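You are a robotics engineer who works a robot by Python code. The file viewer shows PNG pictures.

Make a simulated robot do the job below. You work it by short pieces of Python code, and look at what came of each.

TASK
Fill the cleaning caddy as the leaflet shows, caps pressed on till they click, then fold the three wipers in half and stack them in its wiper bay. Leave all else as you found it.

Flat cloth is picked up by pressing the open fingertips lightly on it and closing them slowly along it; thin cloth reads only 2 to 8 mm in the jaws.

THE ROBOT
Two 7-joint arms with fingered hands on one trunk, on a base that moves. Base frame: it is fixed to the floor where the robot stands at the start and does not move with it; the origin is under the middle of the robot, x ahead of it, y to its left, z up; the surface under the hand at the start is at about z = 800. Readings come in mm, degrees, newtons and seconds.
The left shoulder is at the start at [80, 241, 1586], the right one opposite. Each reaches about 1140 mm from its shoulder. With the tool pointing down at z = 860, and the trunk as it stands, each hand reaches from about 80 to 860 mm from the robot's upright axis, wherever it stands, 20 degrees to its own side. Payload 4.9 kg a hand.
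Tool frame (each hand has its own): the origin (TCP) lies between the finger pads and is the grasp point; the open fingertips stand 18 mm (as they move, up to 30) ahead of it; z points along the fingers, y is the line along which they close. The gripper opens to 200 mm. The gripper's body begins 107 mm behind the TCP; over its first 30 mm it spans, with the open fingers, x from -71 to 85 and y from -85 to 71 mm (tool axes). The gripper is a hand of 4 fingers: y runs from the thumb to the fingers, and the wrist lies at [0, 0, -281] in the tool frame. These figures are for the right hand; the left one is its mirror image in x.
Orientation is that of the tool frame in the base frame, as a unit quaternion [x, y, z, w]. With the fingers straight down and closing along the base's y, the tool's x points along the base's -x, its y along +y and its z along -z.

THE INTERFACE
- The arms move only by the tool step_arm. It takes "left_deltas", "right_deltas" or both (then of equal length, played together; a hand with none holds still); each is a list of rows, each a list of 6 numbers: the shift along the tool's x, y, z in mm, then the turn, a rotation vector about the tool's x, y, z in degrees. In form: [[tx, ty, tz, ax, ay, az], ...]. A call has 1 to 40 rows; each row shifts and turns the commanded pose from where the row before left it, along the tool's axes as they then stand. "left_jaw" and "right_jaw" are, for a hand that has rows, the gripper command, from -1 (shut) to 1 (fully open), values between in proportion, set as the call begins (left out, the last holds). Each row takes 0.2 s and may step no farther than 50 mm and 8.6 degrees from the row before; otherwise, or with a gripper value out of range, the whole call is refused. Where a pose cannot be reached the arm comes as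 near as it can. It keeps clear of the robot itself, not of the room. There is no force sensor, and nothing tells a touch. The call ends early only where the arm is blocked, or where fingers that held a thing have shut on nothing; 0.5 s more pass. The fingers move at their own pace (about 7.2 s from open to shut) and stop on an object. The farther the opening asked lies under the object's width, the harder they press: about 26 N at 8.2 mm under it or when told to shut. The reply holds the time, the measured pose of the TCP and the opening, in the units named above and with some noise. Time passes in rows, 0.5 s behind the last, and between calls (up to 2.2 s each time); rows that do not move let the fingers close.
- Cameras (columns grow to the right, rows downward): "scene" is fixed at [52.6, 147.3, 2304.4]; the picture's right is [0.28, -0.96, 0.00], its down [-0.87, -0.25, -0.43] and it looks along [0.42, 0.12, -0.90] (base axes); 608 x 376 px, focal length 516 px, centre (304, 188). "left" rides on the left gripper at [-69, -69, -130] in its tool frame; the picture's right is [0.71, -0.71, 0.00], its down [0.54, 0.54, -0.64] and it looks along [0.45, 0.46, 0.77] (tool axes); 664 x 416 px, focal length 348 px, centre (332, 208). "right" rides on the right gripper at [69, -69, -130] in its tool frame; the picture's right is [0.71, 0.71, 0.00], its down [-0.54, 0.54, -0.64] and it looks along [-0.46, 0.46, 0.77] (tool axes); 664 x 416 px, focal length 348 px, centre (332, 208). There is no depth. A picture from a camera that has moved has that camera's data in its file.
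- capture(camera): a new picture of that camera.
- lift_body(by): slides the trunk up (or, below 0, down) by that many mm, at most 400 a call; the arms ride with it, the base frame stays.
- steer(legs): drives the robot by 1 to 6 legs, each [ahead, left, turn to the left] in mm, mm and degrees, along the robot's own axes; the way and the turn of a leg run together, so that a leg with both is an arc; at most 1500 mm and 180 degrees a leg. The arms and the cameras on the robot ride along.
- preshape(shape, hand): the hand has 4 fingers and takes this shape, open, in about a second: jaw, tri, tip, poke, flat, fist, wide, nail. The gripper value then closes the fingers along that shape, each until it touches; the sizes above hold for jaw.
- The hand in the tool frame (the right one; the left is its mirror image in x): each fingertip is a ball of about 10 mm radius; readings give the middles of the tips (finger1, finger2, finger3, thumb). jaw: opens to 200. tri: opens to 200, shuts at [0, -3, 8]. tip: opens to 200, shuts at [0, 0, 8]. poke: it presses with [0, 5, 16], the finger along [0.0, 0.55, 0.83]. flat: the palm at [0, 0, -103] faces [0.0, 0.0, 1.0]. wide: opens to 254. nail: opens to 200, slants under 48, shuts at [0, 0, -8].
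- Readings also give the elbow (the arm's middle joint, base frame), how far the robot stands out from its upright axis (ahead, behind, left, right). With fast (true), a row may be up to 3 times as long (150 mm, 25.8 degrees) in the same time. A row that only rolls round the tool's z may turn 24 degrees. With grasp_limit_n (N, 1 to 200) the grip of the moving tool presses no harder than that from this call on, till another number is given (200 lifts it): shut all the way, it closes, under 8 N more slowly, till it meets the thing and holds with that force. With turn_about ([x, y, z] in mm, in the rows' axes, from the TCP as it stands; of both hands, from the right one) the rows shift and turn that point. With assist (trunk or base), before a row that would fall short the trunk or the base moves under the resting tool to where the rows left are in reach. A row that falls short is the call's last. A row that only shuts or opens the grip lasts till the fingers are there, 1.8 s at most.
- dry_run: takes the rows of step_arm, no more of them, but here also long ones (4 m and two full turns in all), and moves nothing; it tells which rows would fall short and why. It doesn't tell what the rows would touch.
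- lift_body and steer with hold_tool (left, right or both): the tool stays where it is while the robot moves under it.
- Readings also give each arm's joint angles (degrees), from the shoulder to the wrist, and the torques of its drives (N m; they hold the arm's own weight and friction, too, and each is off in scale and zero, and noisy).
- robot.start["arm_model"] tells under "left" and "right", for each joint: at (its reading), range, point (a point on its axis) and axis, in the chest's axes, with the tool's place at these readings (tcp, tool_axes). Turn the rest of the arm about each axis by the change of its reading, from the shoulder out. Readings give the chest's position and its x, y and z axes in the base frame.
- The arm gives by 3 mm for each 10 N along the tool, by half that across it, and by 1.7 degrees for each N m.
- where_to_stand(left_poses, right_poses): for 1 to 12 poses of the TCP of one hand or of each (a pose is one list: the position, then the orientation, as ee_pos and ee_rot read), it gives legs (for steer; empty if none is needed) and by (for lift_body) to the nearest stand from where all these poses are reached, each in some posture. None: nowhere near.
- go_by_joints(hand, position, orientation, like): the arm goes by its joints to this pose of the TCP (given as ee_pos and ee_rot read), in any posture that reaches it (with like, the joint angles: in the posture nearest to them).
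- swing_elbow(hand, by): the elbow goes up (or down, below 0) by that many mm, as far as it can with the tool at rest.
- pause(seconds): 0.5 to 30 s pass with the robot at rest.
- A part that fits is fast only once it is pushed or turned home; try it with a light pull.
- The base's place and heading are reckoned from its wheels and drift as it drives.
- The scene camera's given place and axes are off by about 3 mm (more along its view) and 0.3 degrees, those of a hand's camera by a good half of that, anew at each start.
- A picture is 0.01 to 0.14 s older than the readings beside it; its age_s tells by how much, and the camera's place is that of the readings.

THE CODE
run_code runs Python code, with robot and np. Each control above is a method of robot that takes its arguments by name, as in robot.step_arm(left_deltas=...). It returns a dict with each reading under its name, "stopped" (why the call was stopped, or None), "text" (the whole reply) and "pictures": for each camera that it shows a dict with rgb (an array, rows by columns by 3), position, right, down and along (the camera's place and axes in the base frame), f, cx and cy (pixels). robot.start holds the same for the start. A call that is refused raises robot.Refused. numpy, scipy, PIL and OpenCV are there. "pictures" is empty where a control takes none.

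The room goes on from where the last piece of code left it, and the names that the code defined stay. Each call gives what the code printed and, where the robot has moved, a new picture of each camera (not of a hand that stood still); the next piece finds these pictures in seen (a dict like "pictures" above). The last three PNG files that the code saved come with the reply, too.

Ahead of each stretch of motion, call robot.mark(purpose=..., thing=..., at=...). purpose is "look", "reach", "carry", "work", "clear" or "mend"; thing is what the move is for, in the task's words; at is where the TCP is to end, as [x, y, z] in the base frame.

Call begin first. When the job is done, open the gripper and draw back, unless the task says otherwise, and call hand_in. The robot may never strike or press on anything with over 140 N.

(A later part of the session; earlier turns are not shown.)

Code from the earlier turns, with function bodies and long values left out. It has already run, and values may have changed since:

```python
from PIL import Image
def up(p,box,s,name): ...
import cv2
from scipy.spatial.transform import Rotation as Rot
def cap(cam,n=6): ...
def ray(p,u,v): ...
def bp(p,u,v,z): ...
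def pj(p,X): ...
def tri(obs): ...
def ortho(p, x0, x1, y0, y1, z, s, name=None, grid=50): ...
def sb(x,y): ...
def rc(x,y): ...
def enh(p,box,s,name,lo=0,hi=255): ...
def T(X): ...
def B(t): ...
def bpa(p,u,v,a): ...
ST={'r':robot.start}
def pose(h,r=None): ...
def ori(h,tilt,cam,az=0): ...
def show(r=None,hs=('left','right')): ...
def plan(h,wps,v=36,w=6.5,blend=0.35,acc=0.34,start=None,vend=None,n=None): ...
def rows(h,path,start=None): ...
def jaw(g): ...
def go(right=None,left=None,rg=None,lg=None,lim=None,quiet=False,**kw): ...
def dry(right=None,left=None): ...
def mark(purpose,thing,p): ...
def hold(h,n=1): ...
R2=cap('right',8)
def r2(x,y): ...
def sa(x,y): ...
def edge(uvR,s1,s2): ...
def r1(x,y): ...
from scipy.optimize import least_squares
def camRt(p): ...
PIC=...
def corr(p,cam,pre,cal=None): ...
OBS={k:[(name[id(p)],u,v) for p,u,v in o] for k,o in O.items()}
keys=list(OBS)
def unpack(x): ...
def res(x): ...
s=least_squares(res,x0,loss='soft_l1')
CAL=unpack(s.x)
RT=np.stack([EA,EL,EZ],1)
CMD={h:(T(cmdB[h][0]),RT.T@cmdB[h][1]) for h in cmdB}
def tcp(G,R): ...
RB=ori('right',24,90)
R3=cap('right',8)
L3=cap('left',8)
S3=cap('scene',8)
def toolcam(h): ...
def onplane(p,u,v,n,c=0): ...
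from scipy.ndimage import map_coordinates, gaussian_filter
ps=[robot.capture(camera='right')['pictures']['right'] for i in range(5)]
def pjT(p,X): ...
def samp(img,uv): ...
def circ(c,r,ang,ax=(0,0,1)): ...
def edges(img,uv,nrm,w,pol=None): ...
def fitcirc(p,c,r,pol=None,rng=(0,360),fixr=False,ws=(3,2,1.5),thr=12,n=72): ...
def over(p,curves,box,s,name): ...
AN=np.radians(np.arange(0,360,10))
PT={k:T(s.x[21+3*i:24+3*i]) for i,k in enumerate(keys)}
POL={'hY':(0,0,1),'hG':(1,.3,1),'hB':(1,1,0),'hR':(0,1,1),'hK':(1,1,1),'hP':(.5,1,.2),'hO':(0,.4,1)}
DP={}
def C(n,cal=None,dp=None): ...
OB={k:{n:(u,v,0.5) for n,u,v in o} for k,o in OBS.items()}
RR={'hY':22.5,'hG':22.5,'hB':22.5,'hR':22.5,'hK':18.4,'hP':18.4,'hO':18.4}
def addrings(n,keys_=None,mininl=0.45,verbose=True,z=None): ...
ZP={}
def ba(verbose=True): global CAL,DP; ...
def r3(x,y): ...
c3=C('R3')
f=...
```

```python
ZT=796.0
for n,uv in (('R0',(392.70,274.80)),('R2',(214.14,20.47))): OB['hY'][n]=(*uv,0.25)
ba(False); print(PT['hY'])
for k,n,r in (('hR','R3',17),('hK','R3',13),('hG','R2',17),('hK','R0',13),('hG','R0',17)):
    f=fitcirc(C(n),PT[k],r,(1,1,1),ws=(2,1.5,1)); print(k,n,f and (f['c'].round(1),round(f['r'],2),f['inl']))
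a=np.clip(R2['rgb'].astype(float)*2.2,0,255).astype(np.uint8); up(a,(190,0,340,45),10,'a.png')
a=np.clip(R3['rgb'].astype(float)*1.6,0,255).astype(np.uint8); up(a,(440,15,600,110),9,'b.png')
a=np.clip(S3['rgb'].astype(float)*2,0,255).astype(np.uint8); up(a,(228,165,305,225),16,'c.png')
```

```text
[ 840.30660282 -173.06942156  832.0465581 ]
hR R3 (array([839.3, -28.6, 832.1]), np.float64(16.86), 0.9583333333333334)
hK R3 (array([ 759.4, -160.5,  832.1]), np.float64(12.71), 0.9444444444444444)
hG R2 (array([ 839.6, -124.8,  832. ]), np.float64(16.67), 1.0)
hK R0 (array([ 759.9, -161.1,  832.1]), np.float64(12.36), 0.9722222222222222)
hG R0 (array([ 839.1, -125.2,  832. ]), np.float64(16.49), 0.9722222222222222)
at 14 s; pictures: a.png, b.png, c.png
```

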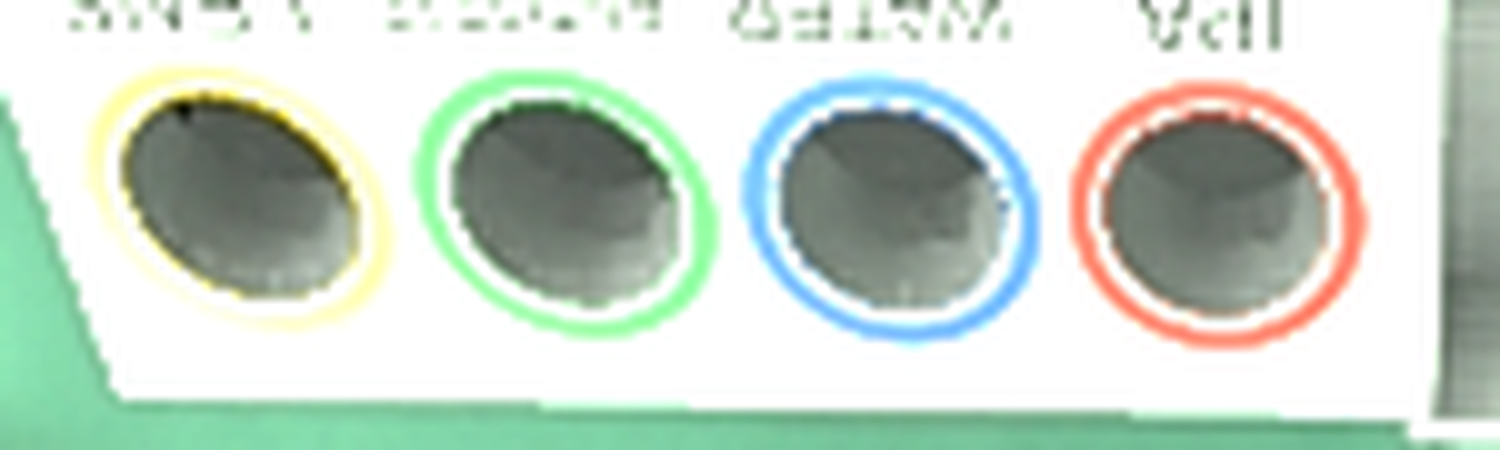

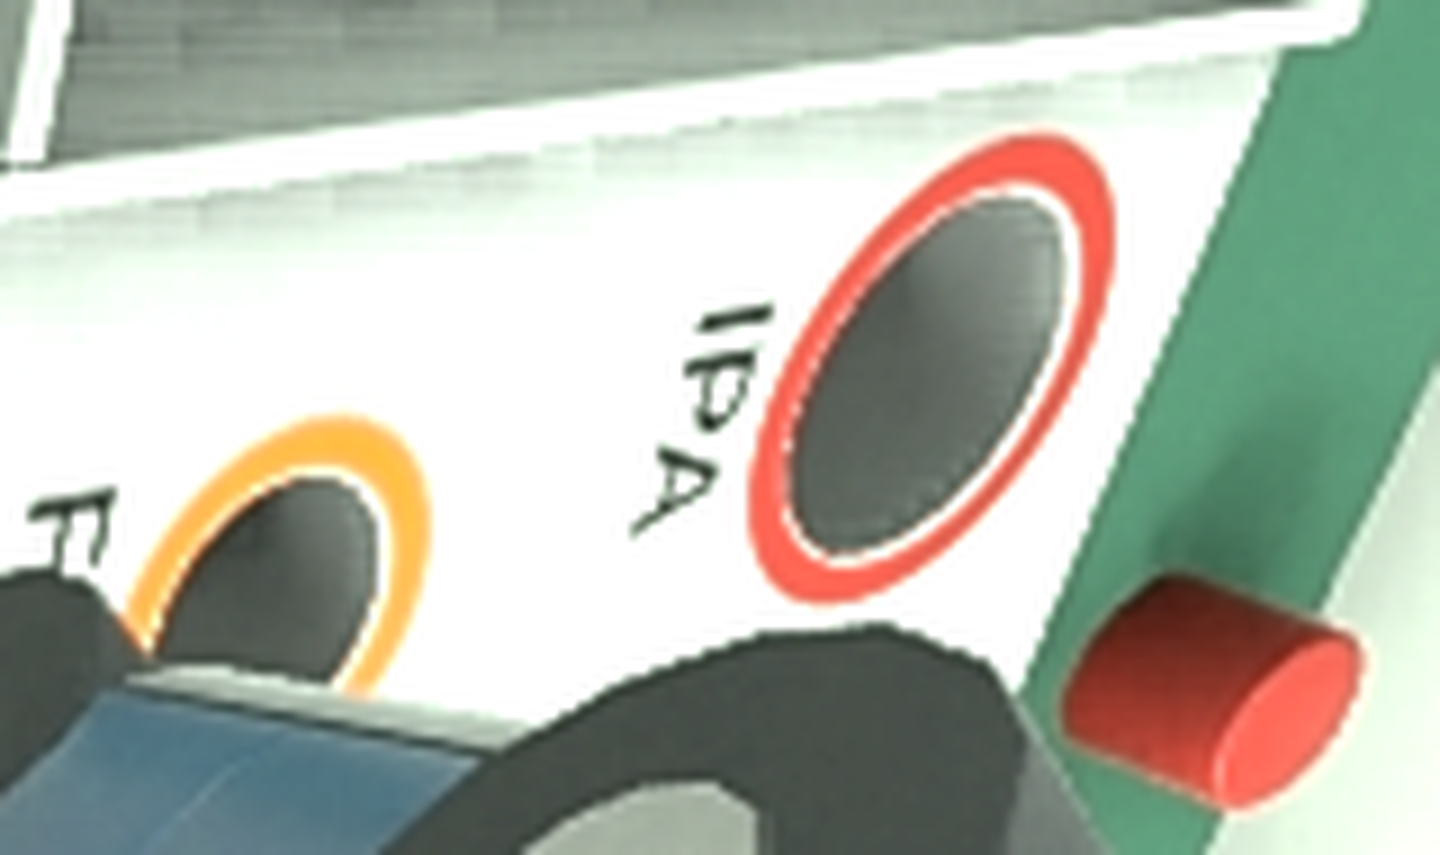

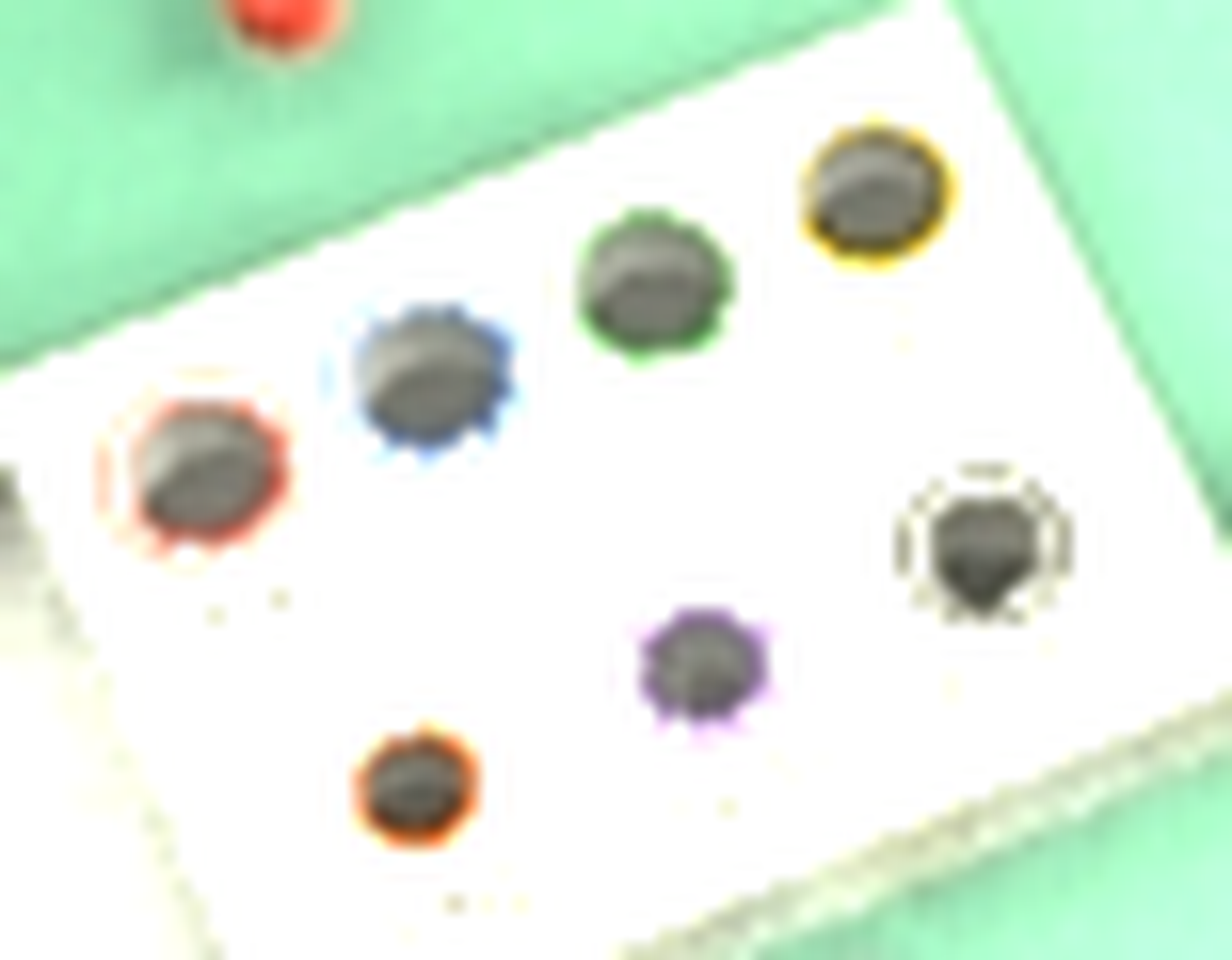

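```python
import inspect,time
def ba(verbose=True,only=None):
    global CAL,DP
    ks=[k for k in OB if len(OB[k])>=2]; hp=[n for n in PIC if n[0]!='S' and any(n in OB[k] for k in ks)]
    used=[n for n in PIC if any(n in OB[k] for k in ks)]
    def un(x): return unpack(x),{n:x[21+6*i:27+6*i] for i,n in enumerate(hp)},x[21+6*len(hp):].reshape(-1,3)
    ring=[i for i,k in enumerate(ks) if k in RR]
    idx={n:[i for i,k in enumerate(ks) if n in OB[k]] for n in used}; ob={n:np.array([OB[ks[i]][n] for i in idx[n]]) for n in used}
    def res(x):
        cal,dp,X=un(x); o=[]; XB=X@RT.T
        for n in used: o.append(((pj(C(n,cal,dp),XB[idx[n]])-ob[n][:,:2])/ob[n][:,2:]).ravel())
        for i,k in enumerate(ks):
            if k in ZP: o.append([(X[i,2]-ZP[k][0])/ZP[k][1]])
        o+=[cal['scene']/[3,3,5,.3,.3,.3],cal['right']/[1.5,1.5,2,.17,.17,.17],cal['left']/[1.5,1.5,2,.17,.17,.17],cal['G']/[6,6,2]]
        o+=[d/[.5,.5,.5,.07,.07,.07] for d in dp.values()]
        o.append((X[ring,2]-X[ring,2].mean())/0.2)
        return np.concatenate(o)
    x=np.concatenate([CAL['scene'],CAL['right'],CAL['left'],CAL['G']]+[DP.get(n,np.zeros(6)) for n in hp]+[PT[k] if k in PT else T(tri([(C(n),u,v) for n,(u,v,_) in OB[k].items()])[0]) for k in ks])
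    for it in range(3):
        r0=res(x); J=np.stack([(res(x+1e-3*e)-r0)/1e-3 for e in np.eye(len(x))],1); dx=np.zeros(len(x))
        for j in range(6):
            rr=r0+J@dx; w=1/np.sqrt(1+(rr/2)**2) if (it or j) else np.ones(len(rr))
            Hh=J.T@(J*w[:,None]); dx=-np.linalg.solve(Hh,J.T@(w*r0))
        x=x+dx
    sd=np.sqrt(np.diag(np.linalg.inv(Hh)))
    CAL,dp,X=un(x); DP.update(dp); _,_,SX=un(sd)
    for k,xx in zip(ks,X): PT[k]=xx
    if verbose:
        print({k:v.round(2).tolist() for k,v in CAL.items()},'max',np.abs(res(x)).max().round(1))
        print({n:d.round(2).tolist() for n,d in dp.items()})
        for k,sx in zip(ks,SX):
            if only is None or k in only: print(k,PT[k].round(1),'+-',sx.round(1))
ba()
c3=C('R3')
for zt in (796,798,800):
    f=fitcirc(c3,T(bp(c3,*r3(295,385),zt)),16,(-1,-.6,-1),rng=(60,200),ws=(3,2,1.5),thr=8); g=fitcirc(c3,T(bp(c3,*r3(760,208),zt)),11.5,(0,1,0),rng=(30,190),ws=(3,2,1.5),thr=8); print(zt,f['c'].round(1),f['r'],g['c'].round(1),g['r'])
for z in (879,882,885): print('tip',z,T(bp(c3,*r3(534,676),z)).round(1))
```

```text
{'scene': [0.62, -0.05, 2.28, 0.03, 0.04, 0.14], 'right': [-0.6, 0.08, 0.08, -0.08, 0.07, -0.06], 'left': [-0.81, 0.15, -0.23, 0.01, -0.05, -0.04], 'G': [-0.85, 0.5, -0.8]} max 1.2
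{'R0': [-0.08, -0.05, 0.07, 0.02, -0.02, 0.02], 'L0': [0.06, 0.06, 0.02, 0.01, -0.01, -0.0], 'R1': [-0.01, 0.07, -0.17, -0.02, 0.01, -0.01], 'R2': [0.05, -0.05, 0.11, 0.01, 0.01, -0.01], 'R3': [-0.03, -0.01, -0.01, -0.02, 0.0, 0.02]}
capR [948.9 -86.  818.1] +- [2.4 1.3 2.7]
capY [ 946.  -223.8  818.7] +- [2.6 1.7 2.9]
tO [ 904.4 -295.1  868. ] +- [2.3 1.8 2.7]
hY [ 840.3 -173.1  832. ] +- [1.6 1.2 2.3]
hG [ 840.1 -125.   832. ] +- [1.5 1.1 2.3]
hB [839.9 -76.7 832.1] +- [1.5 1.  2.3]
hR [839.8 -28.6 832.1] +- [1.5 0.8 2.3]
bBtip [918.   97.2 880.9] +- [6.6 1.5 5.9]
tP [656.8 -14.  869.2] +- [1.3 0.9 2.8]
capB [671.9 198.  823. ] +- [2.2 2.  5. ]
bayBL [873.  266.9 835. ] +- [3.1 1.9 3.8]
bayFL [712.5 265.5 839.6] +- [5.4 6.8 9.9]
tabBL [990.8 293.  787.2] +- [11.5  6.5 10.8]
wW_BL [638.8 242.5 801.3] +- [2.6 4.9 8.7]
hK [ 759.9 -161.1  832.1] +- [1.2 1.1 2.3]
hP [ 759.9 -101.   832.1] +- [1.3 1.  2.3]
hO [759.9 -40.8 832.1] +- [1.3 0.8 2.3]
cFR_top [ 713.7 -202.6  832.3] +- [2.5 1.4 3.6]
cBR_top [ 874.5 -202.2  830.8] +- [2.2 1.5 2.8]
capG_top [ 754.2 -244.1  817.8] +- [2.9 1.5 3.9]
wY_FR [ 637.8 -280.6  799.5] +- [2.9 1.6 5.3]
wY_FL [646.5 -53.  799.9] +- [1.  0.9 2.5]
g1 [ 797.1  -63.7 1186.7] +- [2.5 1.1 1.8]
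g2 [ 795.4   71.  1187.6] +- [2.4 1.  1.8]
g3 [ 861.3  -63.3 1301.2] +- [2.3 1.2 1.6]
796 [595.4 -29.6 796. ] 16.553441953957083 [658.5 -14.6 796. ] 11.70550926351611
798 [594.9 -28.8 798. ] 16.425256456084412 [657.6 -13.9 798. ] 11.613108362228866
800 [594.4 -28.  800. ] 16.297052754864517 [656.6 -13.3 800. ] 11.520847497719558
tip 879 [595.2 -29.6 879. ]
tip 882 [594.1 -27.9 882. ]
tip 885 [593.  -26.2 885. ]
at 14 s; pictures: none, as the robot has not moved
```

```python
ZT=798.5
# nominal mounts
def mount(h):
    sx=1 if h=='right' else -1; al=np.radians(40.0); q=np.sqrt(.5)
    along=np.array([-sx*q*np.sin(al),q*np.sin(al),np.cos(al)]); right=np.array([q,sx*q,0]); down=np.cross(along,right)
    return np.stack([right,down,along],1),np.array([69.0*sx,-69.0,-130.0])
def campose(h,p):
    R,t=camRt(p); M,m=mount(h); Rt=R@M.T; return T(t-Rt@m),RT.T@Rt
print(mount('right')[0].round(3))
for h,p in (('right',R3),('left',L3)):
    q,Q=campose(h,p); print(h,q-CMD[h][0],np.degrees(Rot.from_matrix(Q@CMD[h][1].T).as_rotvec()), pose(h)[0]-CMD[h][0])
def sync(h,p):
    q,Q=campose(h,p); m,Mm=pose(h); CMD[h]=((q+m)/2,Rot.from_matrix([Q,Mm]).mean().as_matrix())
sync('right',R3); sync('left',L3)
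GY=np.array([594.7,-28.6,ZT+47.5])
mark('reach','yellow bottle',tcp(GY,RB))
go(right=plan('right',[(tcp(GY+[0,0,55],RB),RB),(tcp(GY,RB),RB,22)]),rg=46)
def look(h,name,n=5):
    p=cap(h,n); PIC[name]=(p,h,False); q,Q=campose(h,p)
    print(name,'cam-derived err',(q-CMD[h][0]).round(1),np.degrees(Rot.from_matrix(Q@CMD[h][1].T).as_rotvec()).round(2)); return C(name)
c=look('right','R4')
def bottle(b,ax=(0,0,1)):
    b=np.array(b,float);ax=np.array(ax,float);ax/=np.linalg.norm(ax)
    return [circ(b,16.4,AN,ax),circ(b+58*ax,16.4,AN,ax),(b+83*ax)[None]]
over(c,bottle((594.7,-28.6,ZT)),(222,70,442,270),5,'a.png')
```

```text
[[ 0.707 -0.542 -0.455]
 [ 0.707  0.542  0.455]
 [ 0.    -0.643  0.766]]
right [-1.38794816 -1.06734858  0.09864281] [ 0.21473811 -0.03519696  0.13239273] [-1.80448917 -2.18996357  0.99163634]
left [-1.65009642 -0.62006576  2.48384361] [-0.19718169 -0.00241648  0.21590025] [-0.56145979 -1.47382553  1.6       ]
clock 15.7 stopped None chest z 1305.8
right: p [591.  -28.9 853.4] zax [ 0.406 -0.001 -0.914] gap 46.1 wrist [ 477.  -28. 1110.] elbow [ 411. -438. 1076.] q [36.5, 60.0, -100.3, 122.4, 35.2, -95.7, 128.4] | err [-0.4 -0.3  0.1] rot [-0.1  0.1 -0. ]
R4 cam-derived err [-0.   1.2 -1. ] [-0.03  0.08  0.06]
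at 16 s; pictures: scene, right, a.png
```

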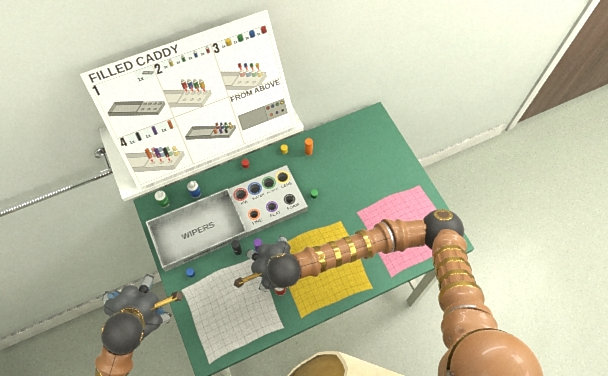

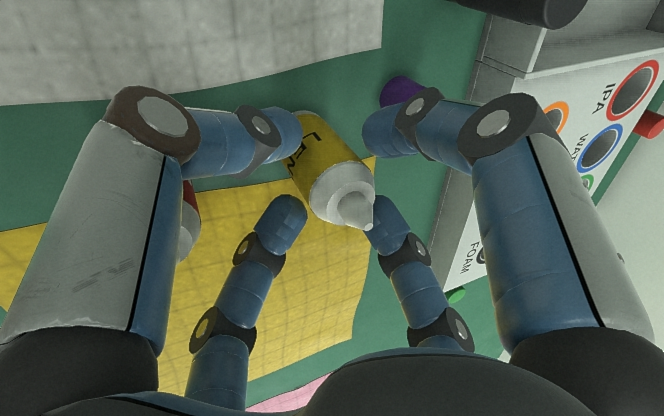

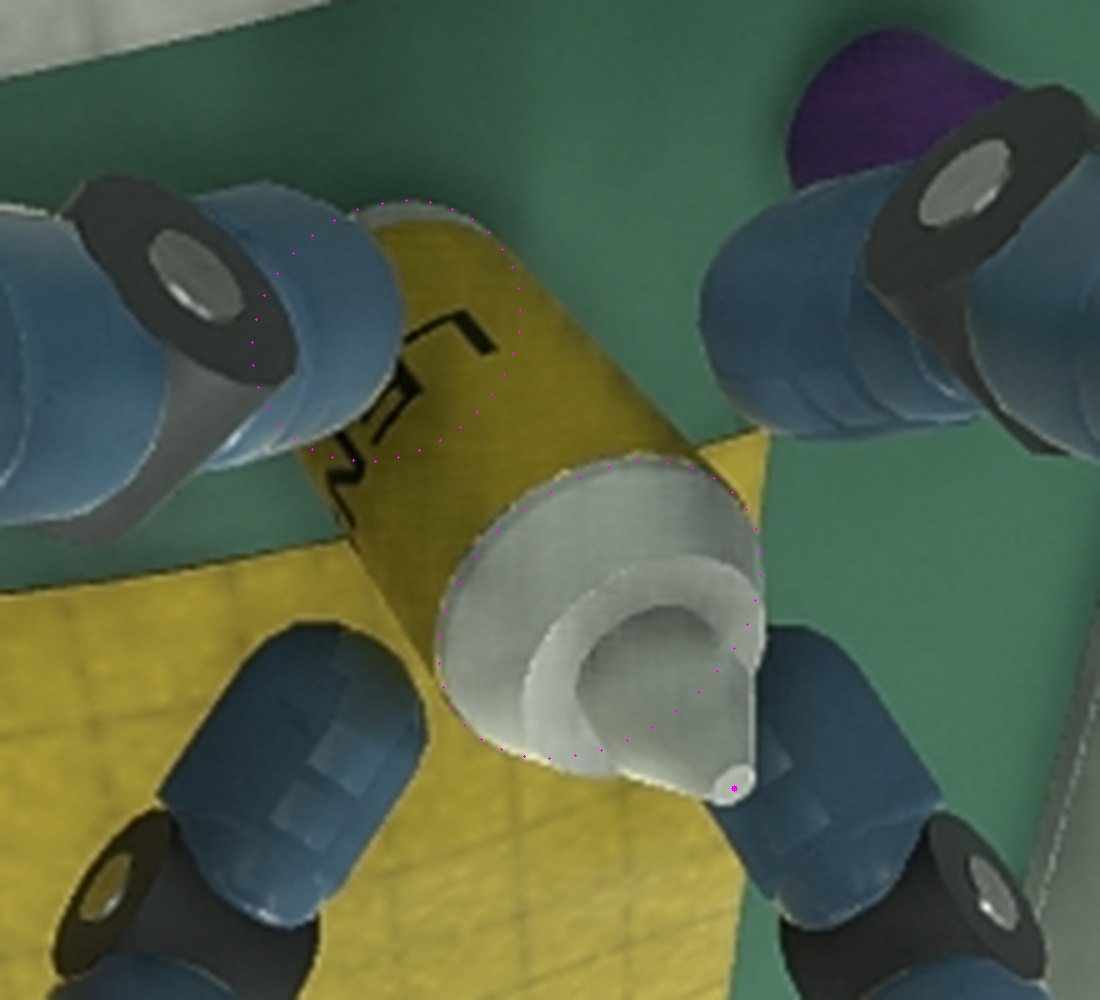

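```python
def sph(p,c,r,ang=AN):
    o=T(p['position']); d=np.array(c)-o; D=np.linalg.norm(d); d/=D
    return circ(np.array(c)-d*r*r/D,r*np.sqrt(1-r*r/D/D),ang,d)
def tips(h,n,gap):
    q,Q=campose(h,PIC[n][0]); rho=gap/2+10
    return [q+Q@np.array(v) for v in ([rho,0,8],[0,rho,8],[-rho,0,8],[0,-rho,8])]
print(ST['r']['right_fingertips'])
over(c,[sph(c,t,10,np.radians(np.arange(0,360,6))) for t in tips('right','R4',46.1)],(250,90,420,260),7,'a.png')
addrings('R4',['hR','hB'])
OB['bYtip']={'R3':(*r3(534,676),0.25),'R4':(222+733/5,70+784/5,0.25)}
f=fitcirc(C('R3'),(594.7,-28.6,ZT),16.4,(-1,-.6,-1),rng=(60,200),ws=(3,2,1.5),thr=8)
ba(True,['bYtip','hY','hR','tP'])
```

```text
[[32.0, 0.1, 8.3], [1.0, 33.1, 7.7], [-33.0, -0.5, 8.2], [0.7, -33.2, 8.0]]
hR R4 [0.  0.1 0. ] 22.4 1.0
hB R4 [-0.1  0.3  0. ] 22.4 1.0
{'scene': [0.65, -0.04, 2.01, 0.03, 0.04, 0.14], 'right': [-0.68, 0.05, 0.14, -0.09, 0.08, -0.06], 'left': [-0.85, 0.19, -0.23, 0.01, -0.05, -0.04], 'G': [-0.75, 0.35, -0.8]} max 1.2
{'R0': [-0.08, -0.05, 0.06, 0.02, -0.02, 0.02], 'L0': [0.06, 0.07, 0.02, 0.01, -0.01, -0.0], 'R1': [-0.01, 0.06, -0.16, -0.02, 0.01, -0.01], 'R2': [0.05, -0.04, 0.1, 0.01, 0.01, -0.01], 'R3': [0.02, 0.06, -0.03, -0.01, 0.0, 0.02], 'R4': [-0.06, -0.08, 0.03, -0.0, -0.0, -0.0]}
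hY [ 840.5 -173.1  831.9] +- [1.4 1.1 2. ]
hR [840.  -28.7 831.9] +- [1.3 0.8 2. ]
tP [656.9 -14.1 869. ] +- [1.3 0.8 2.6]
bYtip [594.4 -28.2 881.3] +- [0.8 0.9 1.9]
at 16 s; pictures: a.png
```

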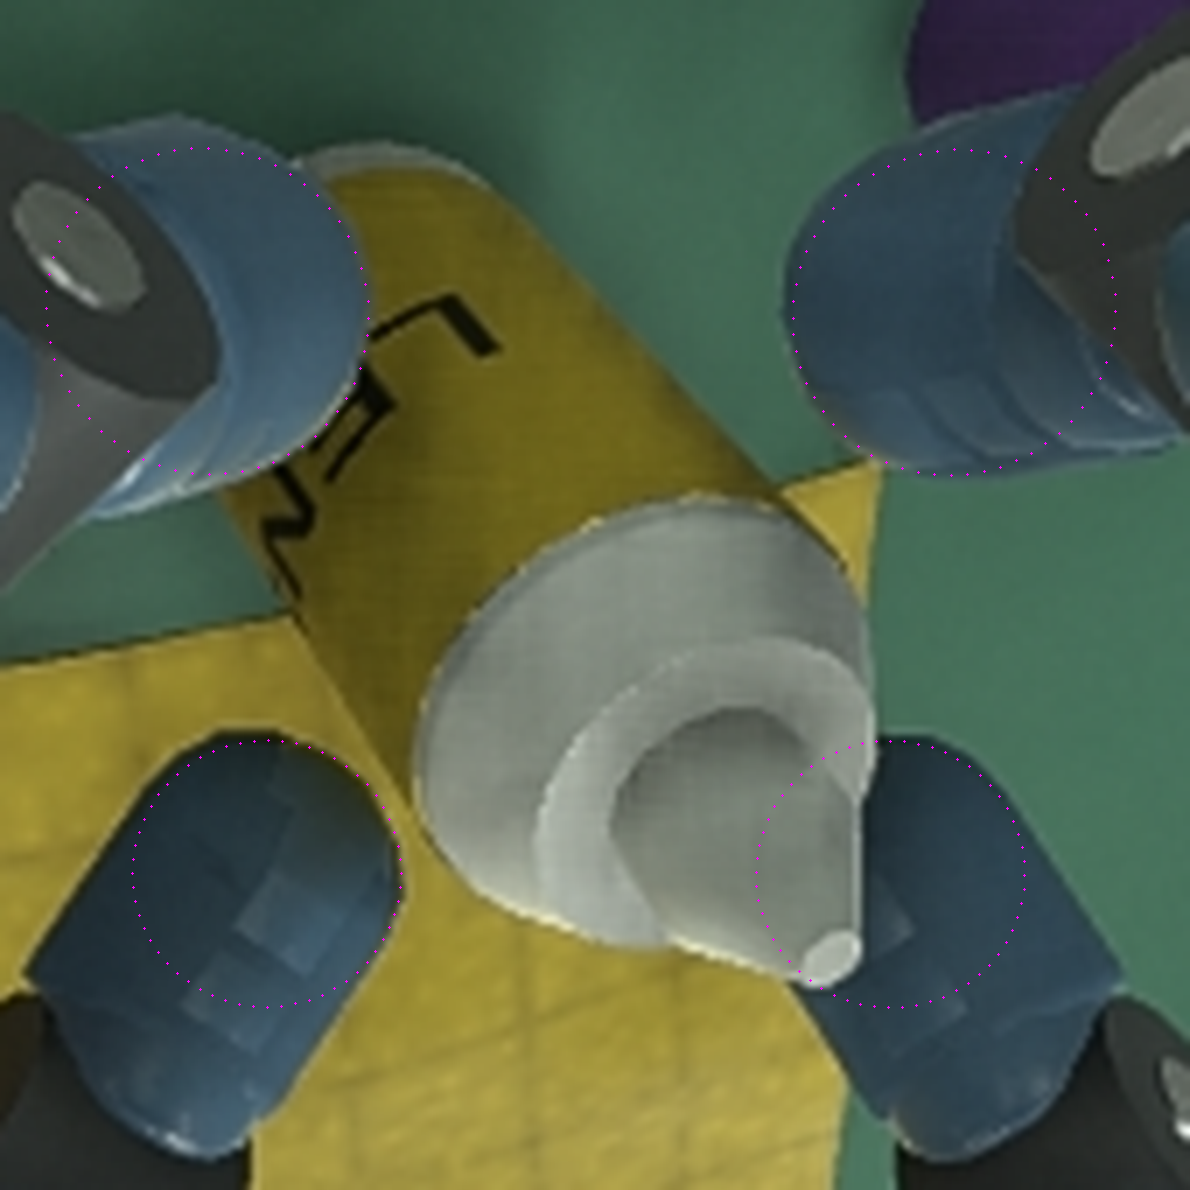

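```python
def sync(h,n): CMD[h]=campose(h,PIC[n][0])
PIC['L3']=(L3,'left',False)
sync('right','R4'); sync('left','L3')
GY=np.array([594.5,-28.4,ZT+47.3])
go(right=[(tcp(GY,RB),RB)]*4,rg=0,lim=10)
print(ST['r']['right_fingertips'])
c=look('right','R5')
over(c,bottle((594.5,-28.4,ZT)),(250,90,420,260),7,'a.png')
```

```text
clock 17.0 stopped None chest z 1305.8
right: p [591.2 -29.8 853.6] zax [ 0.406 -0.001 -0.914] gap 30.8 wrist [ 477.  -29. 1110.] elbow [ 410. -439. 1076.] q [36.6, 60.0, -100.3, 122.5, 35.2, -95.6, 128.3] | err [-0.  -1.4  0.5] rot [-0.1  0.1 -0. ]
[[23.3, 0.7, 8.2], [-0.2, 23.4, 7.0], [-23.9, -0.2, 7.7], [0.0, -25.0, 7.8]]
R5 cam-derived err [ 0.2 -0.1 -0.6] [-0.    0.1   0.07]
at 17 s; pictures: scene, right, a.png
```

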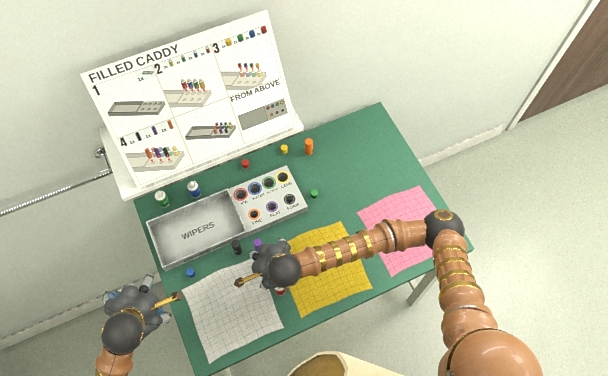

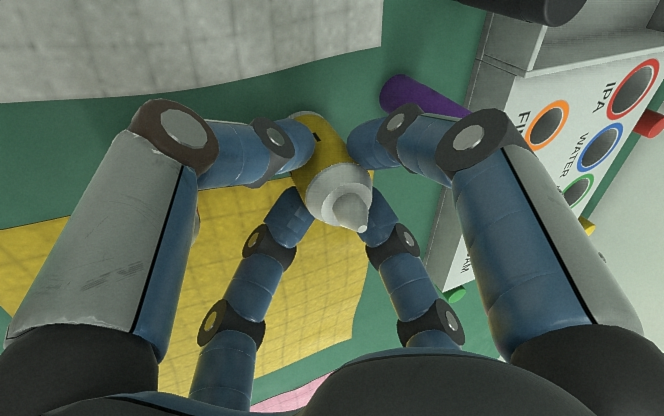

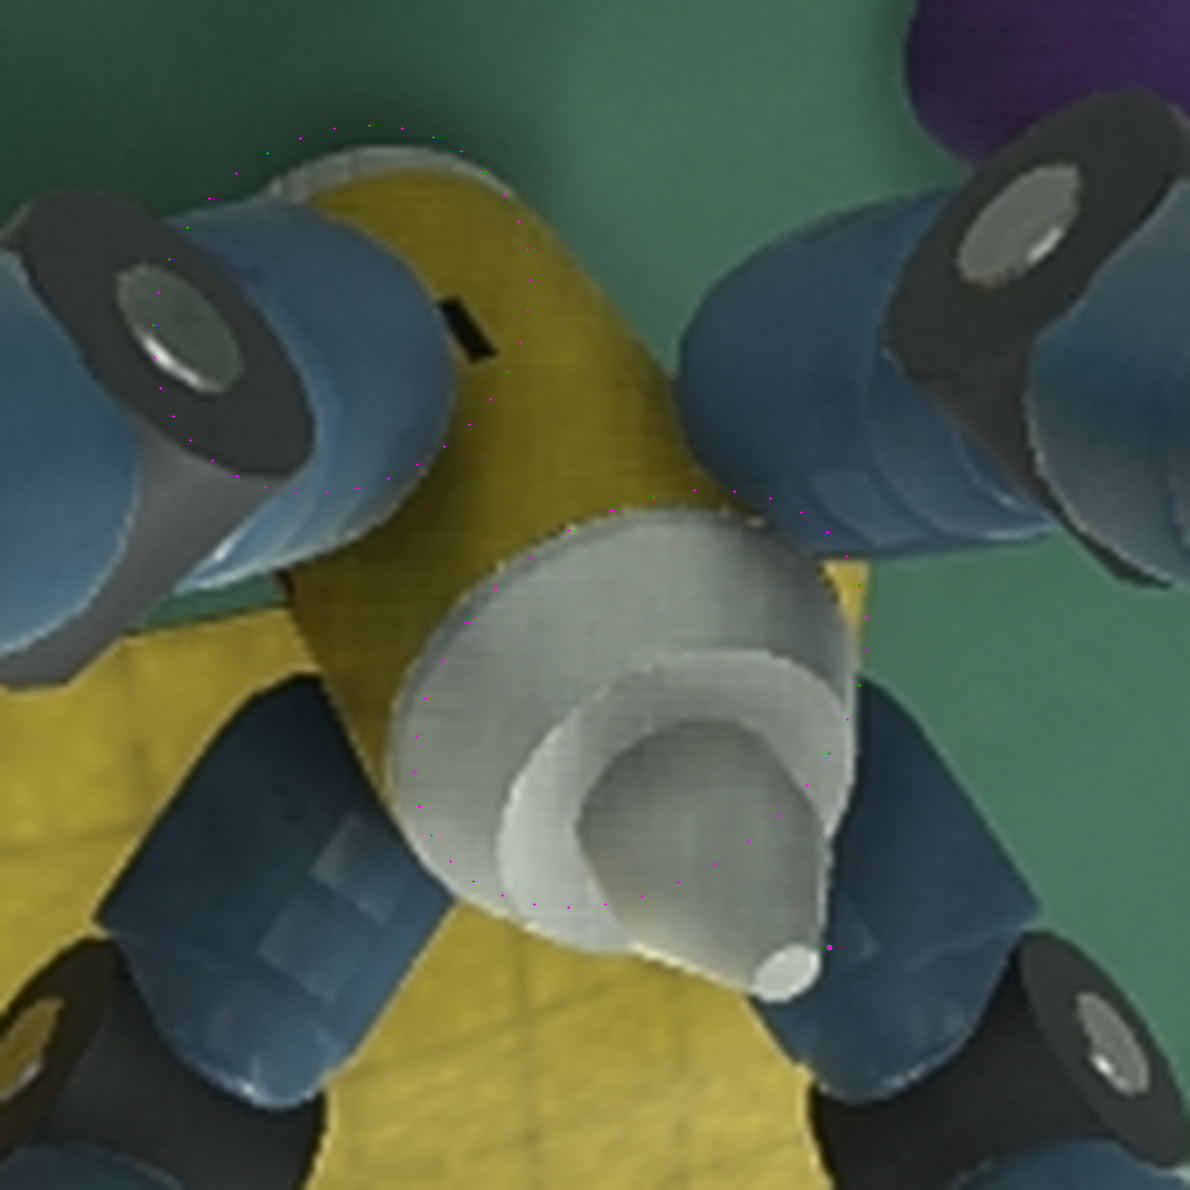

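```python
c4=C('R4')
def z7(x,y): return (250+x/7,90+y/7)
b4=np.array([594.5,-28.4,ZT])
def onaxis(c,uv,b):
    s=least_squares(lambda z:pjT(c,(b[0],b[1],z[0]))+0.5-uv,[860.]); return s.x[0],s.fun
for nm,z,r,pol,rng in (('shoulder',856.5,16.4,None,(60,260)),('neck',864,11.3,(-1,-1,-1),(30,220)),('cone',870,7.3,(1,1,1),(30,220)),('tip',881.3,2,(-1,-1,-1),(0,360))):
    best=None
    for dz in np.arange(-4,4.1,1):
      for dr in (-1,0,1):
        f=fitcirc(c4,(b4[0],b4[1],z+dz),r+dr*(r>3),pol,rng=rng,ws=(2,1.5,1),thr=8,n=48)
        if f and (best is None or f['inl']-f['rms']>best['inl']-best['rms']): best=f
    zz,e=onaxis(c4,best['uv'],b4); f=fitcirc(c4,T(bp(c4,*best['uv'],zz)),best['r']*(969-zz)/(969-best['c'][2]),pol,rng=rng,ws=(1.5,1),thr=8,n=48)
    print(nm,round(zz-ZT,1),e.round(1),f['c'].round(1),round(f['r'],2),f['inl'],f['rms'])
f=fitcirc(c4,b4,16.4,(-1,-.6,-1),rng=(40,130),ws=(2,1.5,1),thr=8,fixr=True); print(f)
```

```text
shoulder 58.6 [ 0.1 -0.1] [594.4 -28.4 857.1] 16.09 0.7916666666666666 0.1510612707100452
neck 66.4 [-0.1  0.1] [594.6 -28.4 864.9] 11.98 0.75 0.10984941801597296
cone 66.5 [-0.1  0.1] [594.5 -28.4 865. ] 6.84 0.9791666666666666 0.14150115987027823
tip 82.9 [ 0.1 -0. ] [594.5 -28.4 881.4] 2.1 0.875 0.12089759318499499
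{'c': array([594.71929801, -28.78892134, 798.5       ]), 'r': np.float64(16.4), 'uv': array([300.40866978, 137.60175395]), 'inl': 0.7361111111111112, 'rms': 0.14076473127352396}
at 17 s; pictures: none, as the robot has not moved
```

```python
BOT=dict(circles=[(0,16.3,80),(58.6,16.15,100),(66.4,12,100),(66.4,6.84,85),(82.9,2.1,180)],lines=[(4,56,16.35)])
def fingers(h,n,rho):
    q,Q=campose(h,PIC[n][0]); ch=[(rho,8),(rho+21,-8),(0.62*rho+52,-44),(57,-103)]; out=[]
    for d in ([1,0],[0,1],[-1,0],[0,-1]):
        P_=[q+Q@np.array([d[0]*a,d[1]*a,z]) for a,z in ch]
        for i,rad in enumerate((10.5,13.5,14.5)):
            for t in np.linspace(0,1,8): out.append((*(P_[i]*(1-t)+P_[i+1]*t),rad if i else 10.5+3*t*t))
    return np.array(out)
def visible(o,X,S,m=1.0):
    d=X-o; D=np.linalg.norm(d,axis=1); d/=D[:,None]; v=S[:,:3]-o; t=d@v.T; dist=np.sqrt(np.maximum((v**2).sum(1)[None]-t**2,0))
    return ~((dist<S[:,3]+m)&(t<D[:,None]+6)).any(1)
def modelpts(M,x,o):
    b=x[:3]; ax=np.array([np.tan(np.radians(x[3])),np.tan(np.radians(x[4])),1]); ax/=np.linalg.norm(ax)
    v=o-b; e1=v-ax*(v@ax); D=np.linalg.norm(e1); e1/=D; e2=np.cross(ax,e1); Pp=[];Tt=[]
    for hh,r,hr in M['circles']:
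        a=np.radians(np.linspace(-hr,hr,30 if r>5 else 16))[:,None]; Pp.append(b+ax*hh+r*(np.cos(a)*e1+np.sin(a)*e2)); Tt.append(-np.sin(a)*e1+np.cos(a)*e2)
    for h0,h1,r in M['lines']:
        a=np.arccos(r/D)
        for sg in (1,-1):
            hh=np.linspace(h0,h1,20)[:,None]; Pp.append(b+ax*hh+r*(np.cos(a)*e1+sg*np.sin(a)*e2)); Tt.append(np.tile(ax,(20,1)))
    return np.concatenate(Pp),np.concatenate(Tt)
def fitobj(n,M,x0,S=None,prior=(5,5,5,8,8),ws=(6,4,2.5,1.5,1.2),thr=8,name=None,zmin=None,sc=7,pad=25,verbose=True):
    c=C(n); img=c['rgb'].astype(float); o=T(c['position']); x=np.array(x0,float); x0=x.copy(); H,W=img.shape[:2]
    for w in ws:
        X,Tg=modelpts(M,x,o); uv=pjT(c,X); tg=pjT(c,X+0.1*Tg)-uv; nr=np.stack([tg[:,1],-tg[:,0]],1); nr/=np.linalg.norm(nr,axis=1)[:,None]
        e,pk=edges(img,uv,nr,w); ok=(pk>thr)&(uv[:,0]>2)&(uv[:,0]<W-3)&(uv[:,1]>2)&(uv[:,1]<H-3)
        if S is not None: ok&=visible(o,X,S)
        if zmin is not None: ok&=X[:,2]>zmin
        F=lambda x:np.concatenate([((pjT(c,modelpts(M,x,o)[0])-e)*nr).sum(1)[ok]/0.5,(x-x0)/prior])
        s=least_squares(F,x,loss='cauchy',f_scale=max(0.7,w/2)); x=s.x
    sd=np.sqrt(np.diag(np.linalg.inv(s.jac.T@s.jac))); rs=np.abs(s.fun[:-5])*0.5
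    if verbose: print(n,'pose',x.round(2),'sd',sd.round(2),'pts',ok.sum(),'/',len(ok),'inl',(rs<0.5).sum(),'med',np.median(rs).round(2))
    if name:
        X,_=modelpts(M,x,o); uv=pjT(c,X); box=np.array([max(0,uv[:,0].min()-pad),max(0,uv[:,1].min()-pad),min(W,uv[:,0].max()+pad),min(H,uv[:,1].max()+pad)]).astype(int)
        over(c,[X[ok]],tuple(box),sc,name)
    return x
x4=fitobj('R4',BOT,(594.5,-28.4,ZT,0,0),fingers('right','R4',33))
x5=fitobj('R5',BOT,(595.5,-28.4,ZT+1.3,-3,0),fingers('right','R5',25),name='a.png')
```

```text
R4 pose [ 5.9482e+02 -2.8610e+01  7.9885e+02 -3.3000e-01  3.8000e-01] sd [0.24 0.24 0.39 0.19 0.22] pts 144 / 176 inl 129 med 0.21
R5 pose [ 5.9659e+02 -2.9950e+01  7.9940e+02 -3.5900e+00  6.8000e-01] sd [0.21 0.2  0.42 0.16 0.18] pts 132 / 176 inl 115 med 0.18
at 17 s; pictures: a.png
```

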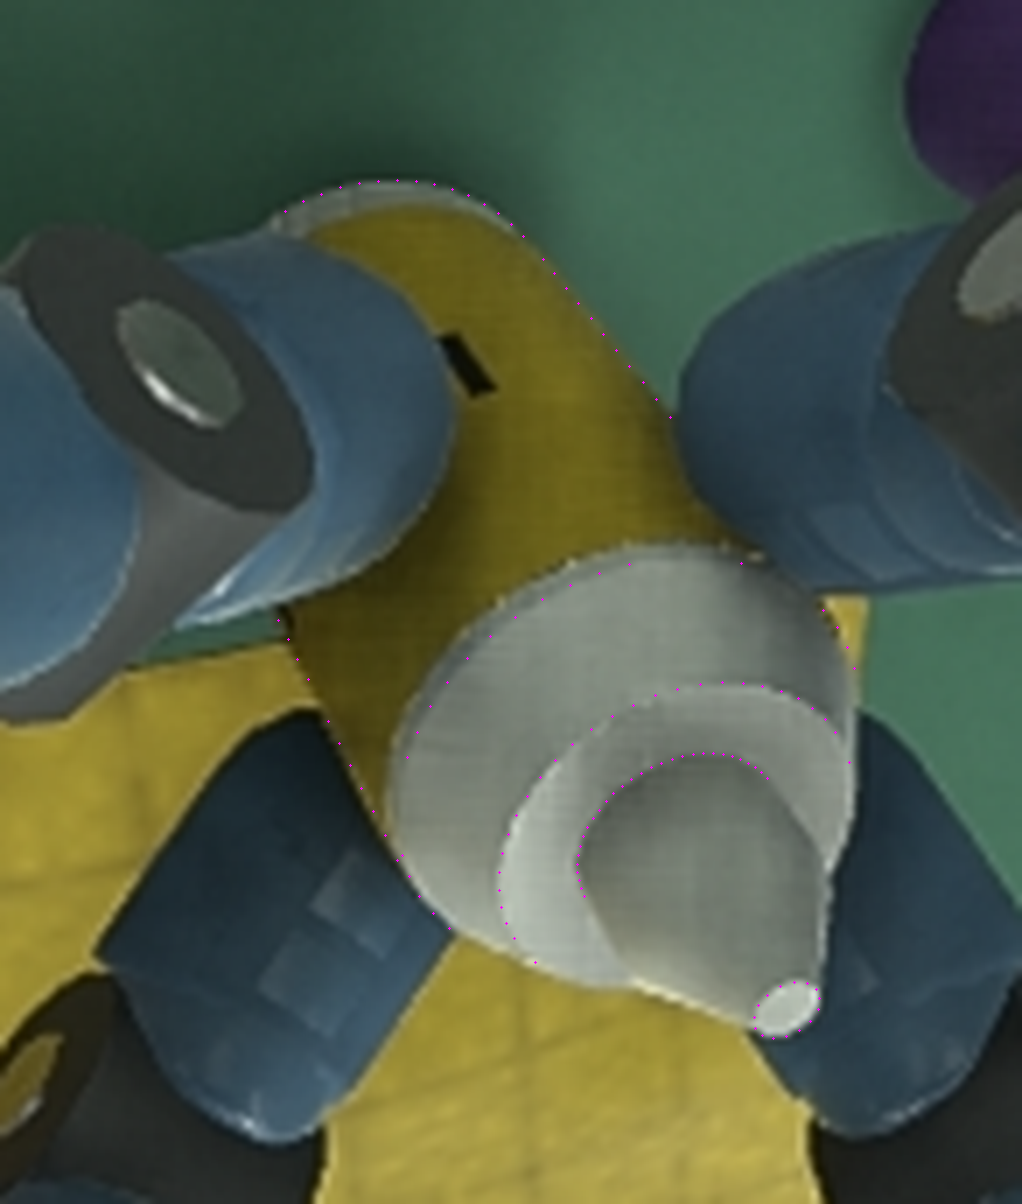

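```python
np.set_printoptions(suppress=True,linewidth=170)
def grid(n,box,s,name,gain=1.0,step=10):
    p=PIC[n][0]; a=np.clip(p['rgb'].astype(float)*gain,0,255).astype(np.uint8); im=np.array(up(a,box,s,name))
    for u in range(-(-box[0]//step)*step,box[2],step):
        x=int((u-box[0])*s); cv2.line(im,(x,0),(x,8),(255,0,255),1); cv2.putText(im,str(u),(x+1,18),0,0.35,(255,0,255),1)
    for v in range(-(-box[1]//step)*step,box[3],step):
        y=int((v-box[1])*s); cv2.line(im,(0,y),(8,y),(255,0,255),1); cv2.putText(im,str(v),(9,y+4),0,0.35,(255,0,255),1)
    Image.fromarray(im).save(name); return im
grid('R3',(400,0,610,60),7,'a.png',1.2); grid('R4',(470,0,664,100),7,'b.png',1.2); grid('R2',(320,0,540,90),7,'c.png',1.2)
```

```text
at 17 s; pictures: a.png, b.png, c.png
```

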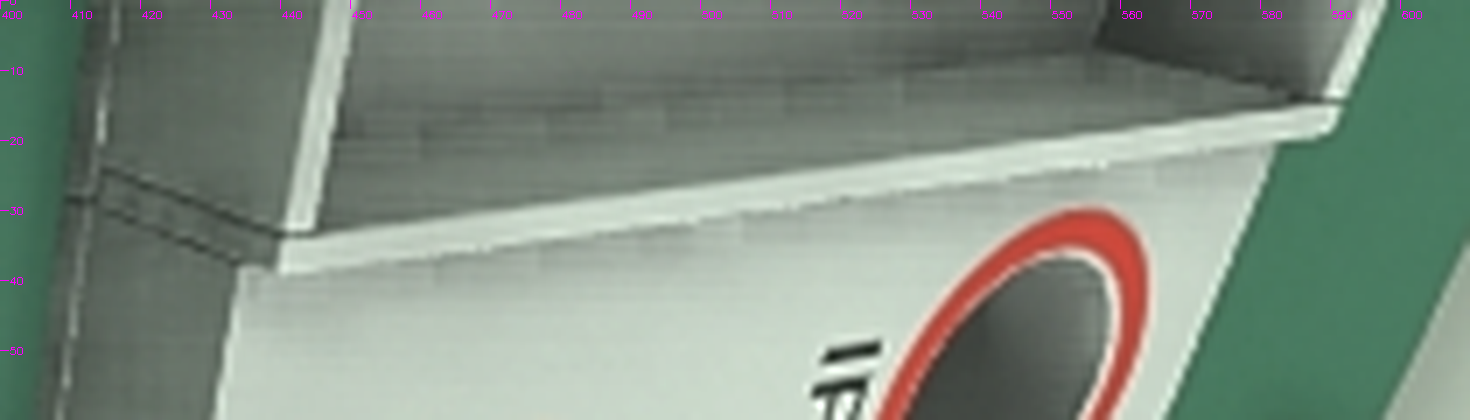

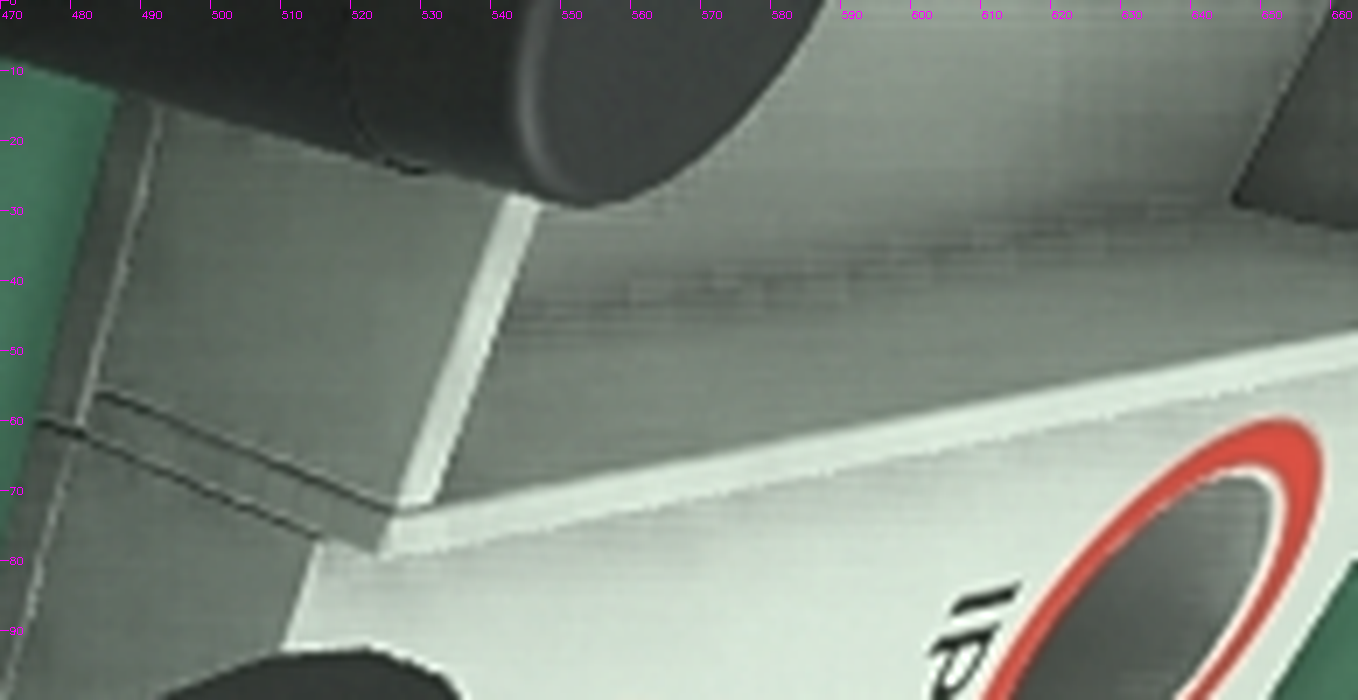

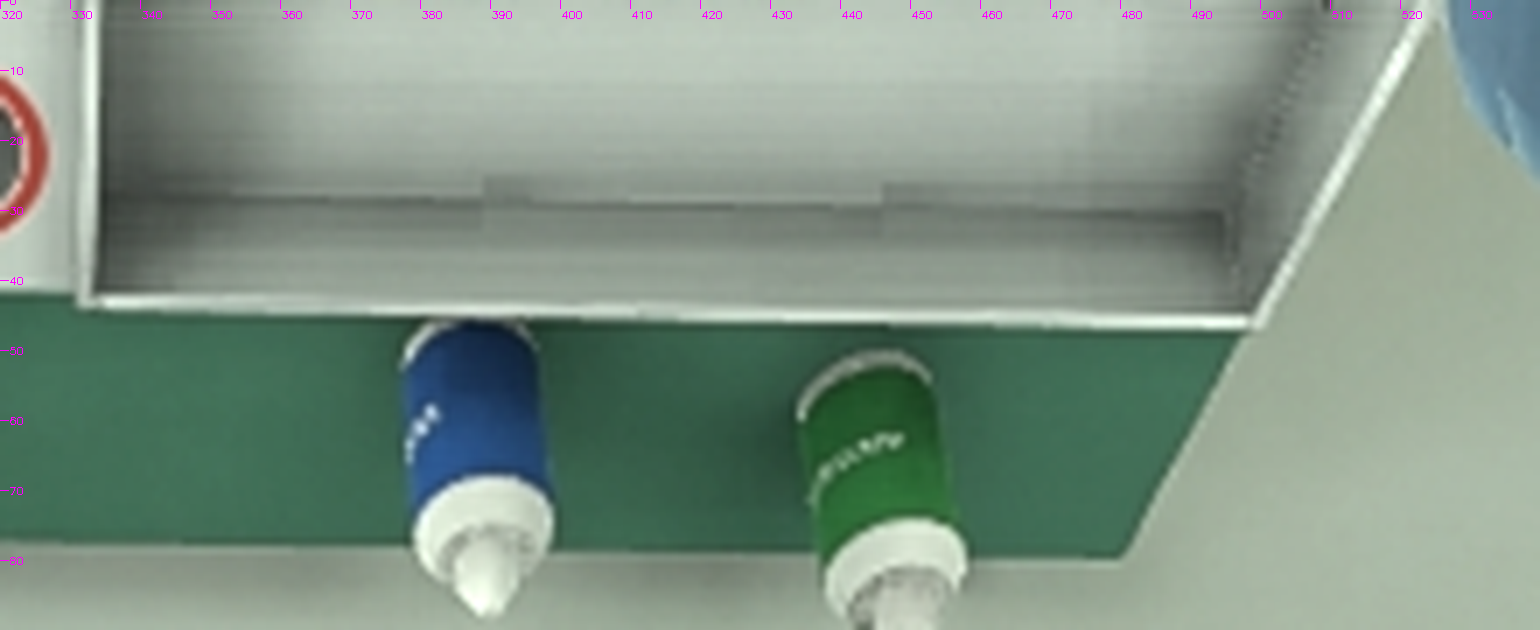

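```python
OB['divF']={'R3':(400+279/7,274/7,.3),'R4':(470+381/7,557/7,.3)}
OB['divB']={'R3':(400+1331/7,133/7,.3),'R2':(320+76/7,308/7,.3)}
OB['blkF']={'R3':(400+238/7,266/7,.3),'R4':(470+320/7,541/7,.3)}
OB['bayBL']['R2']=(320+1261/7,331/7,.3)
OB['floorB']={'R3':(400+1097/7,44/7,.5),'R4':(470+1233/7,203/7,.5)}
ba(True,['divF','divB','blkF','bayBL','floorB','hR'])
for uv in ((400+279/7,274/7),(400+238/7,266/7),(400+65/7,201/7)): print(T(bpa(C('R3'),*uv,714)).round(1))
print(T(bp(C('R2'),320+1261/7,331/7,837)),T(bp(C('R2'),320+76/7,308/7,837)))
xg=fitobj('R2',BOT,(922,205,ZT,0,0),prior=(8,8,.3,.1,.1),ws=(3,2,1.5,1))
xb=fitobj('R2',BOT,(917,97,ZT,0,0),prior=(8,8,.3,.1,.1),ws=(3,2,1.5,1))
# shelf underside from R2 against the scene
Sx=C('S3');c2=C('R2')
def edge(uvR,s1,s2):
    o,d1=ray(Sx,*s1);_,d2=ray(Sx,*s2);n=np.cross(d1,d2);q,d=ray(c2,*uvR)
    return T(q+d*((o-q)@n)/(d@n)).round(1)
print(edge(r2(830,527),(60+452/7,50+1060/7),(230+517/7,912/7)),edge(r2(830,484),(60+440/7,50+1040/7),(230+519/7,888/7)))
for uv in (r2(830,527),r2(830,484),r2(830,472)): print(T(bpa(c2,*uv,783)).round(1))
print('rail',T(tri([(c2,*r2(405,529)),(Sx,60+272/7,50+722/7)])[0]))
for a_ in (900,920,940): print(T(bpa(c2,*r2(385,545),a_)).round(0))
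grid('R2',(280,190,560,245),5,'a.png',1.0)
```

```text
{'scene': [0.32, 0.07, 0.85, 0.04, 0.05, 0.11], 'right': [-0.36, -0.28, 0.05, -0.15, 0.06, -0.09], 'left': [-0.81, 0.41, -0.2, -0.01, -0.05, -0.04], 'G': [-1.11, 1.05, -0.85]} max 1.1
{'R0': [-0.06, -0.06, 0.04, 0.01, -0.02, 0.01], 'L0': [0.04, 0.08, 0.04, 0.01, -0.01, 0.0], 'R1': [-0.03, 0.03, 0.05, 0.02, 0.01, -0.02], 'R2': [0.04, 0.0, -0.08, -0.02, 0.01, 0.02], 'R3': [-0.02, 0.15, -0.08, -0.0, 0.01, -0.01], 'R4': [0.02, -0.2, 0.03, -0.01, -0.0, 0.01]}
hR [840.  -28.6 831.9] +- [1.3 0.8 1.9]
bayBL [872.9 267.7 837.5] +- [2.9 1.9 3.6]
divF [714.6   0.3 837. ] +- [1.3 0.7 2. ]
divB [873.    0.8 837.9] +- [1.9 0.8 2.2]
blkF [712.9   0.2 832.4] +- [1.3 0.7 2.1]
floorB [870.4   5.  804.3] +- [3.2 1.  2.6]
[714.    0.5 837.7]
[714.   -0.3 831. ]
[714.   -0.7 798.7]
[873.70667143 268.29881785 837.        ] [873.62677314   0.5064739  837.        ]
R2 pose [924.68 200.97 798.5   -0.01   0.01] sd [0.48 0.34 0.3  0.1  0.1 ] pts 85 / 176 inl 48 med 0.41
R2 pose [918.65  98.45 798.53  -0.     0.02] sd [0.4  0.18 0.31 0.1  0.11] pts 143 / 176 inl 104 med 0.26
[ 784.7    1.8 1158.9] [ 783.4    1.8 1177.1]
[ 783.     1.7 1159.7]
[ 783.     1.8 1177.3]
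[ 783.     1.8 1182. ]
rail [1025.84668735  300.36286885 1039.69017063]
[ 900.  243. 1091.]
[ 920.  255. 1080.]
[ 940.  267. 1070.]
at 17 s; pictures: a.png
```

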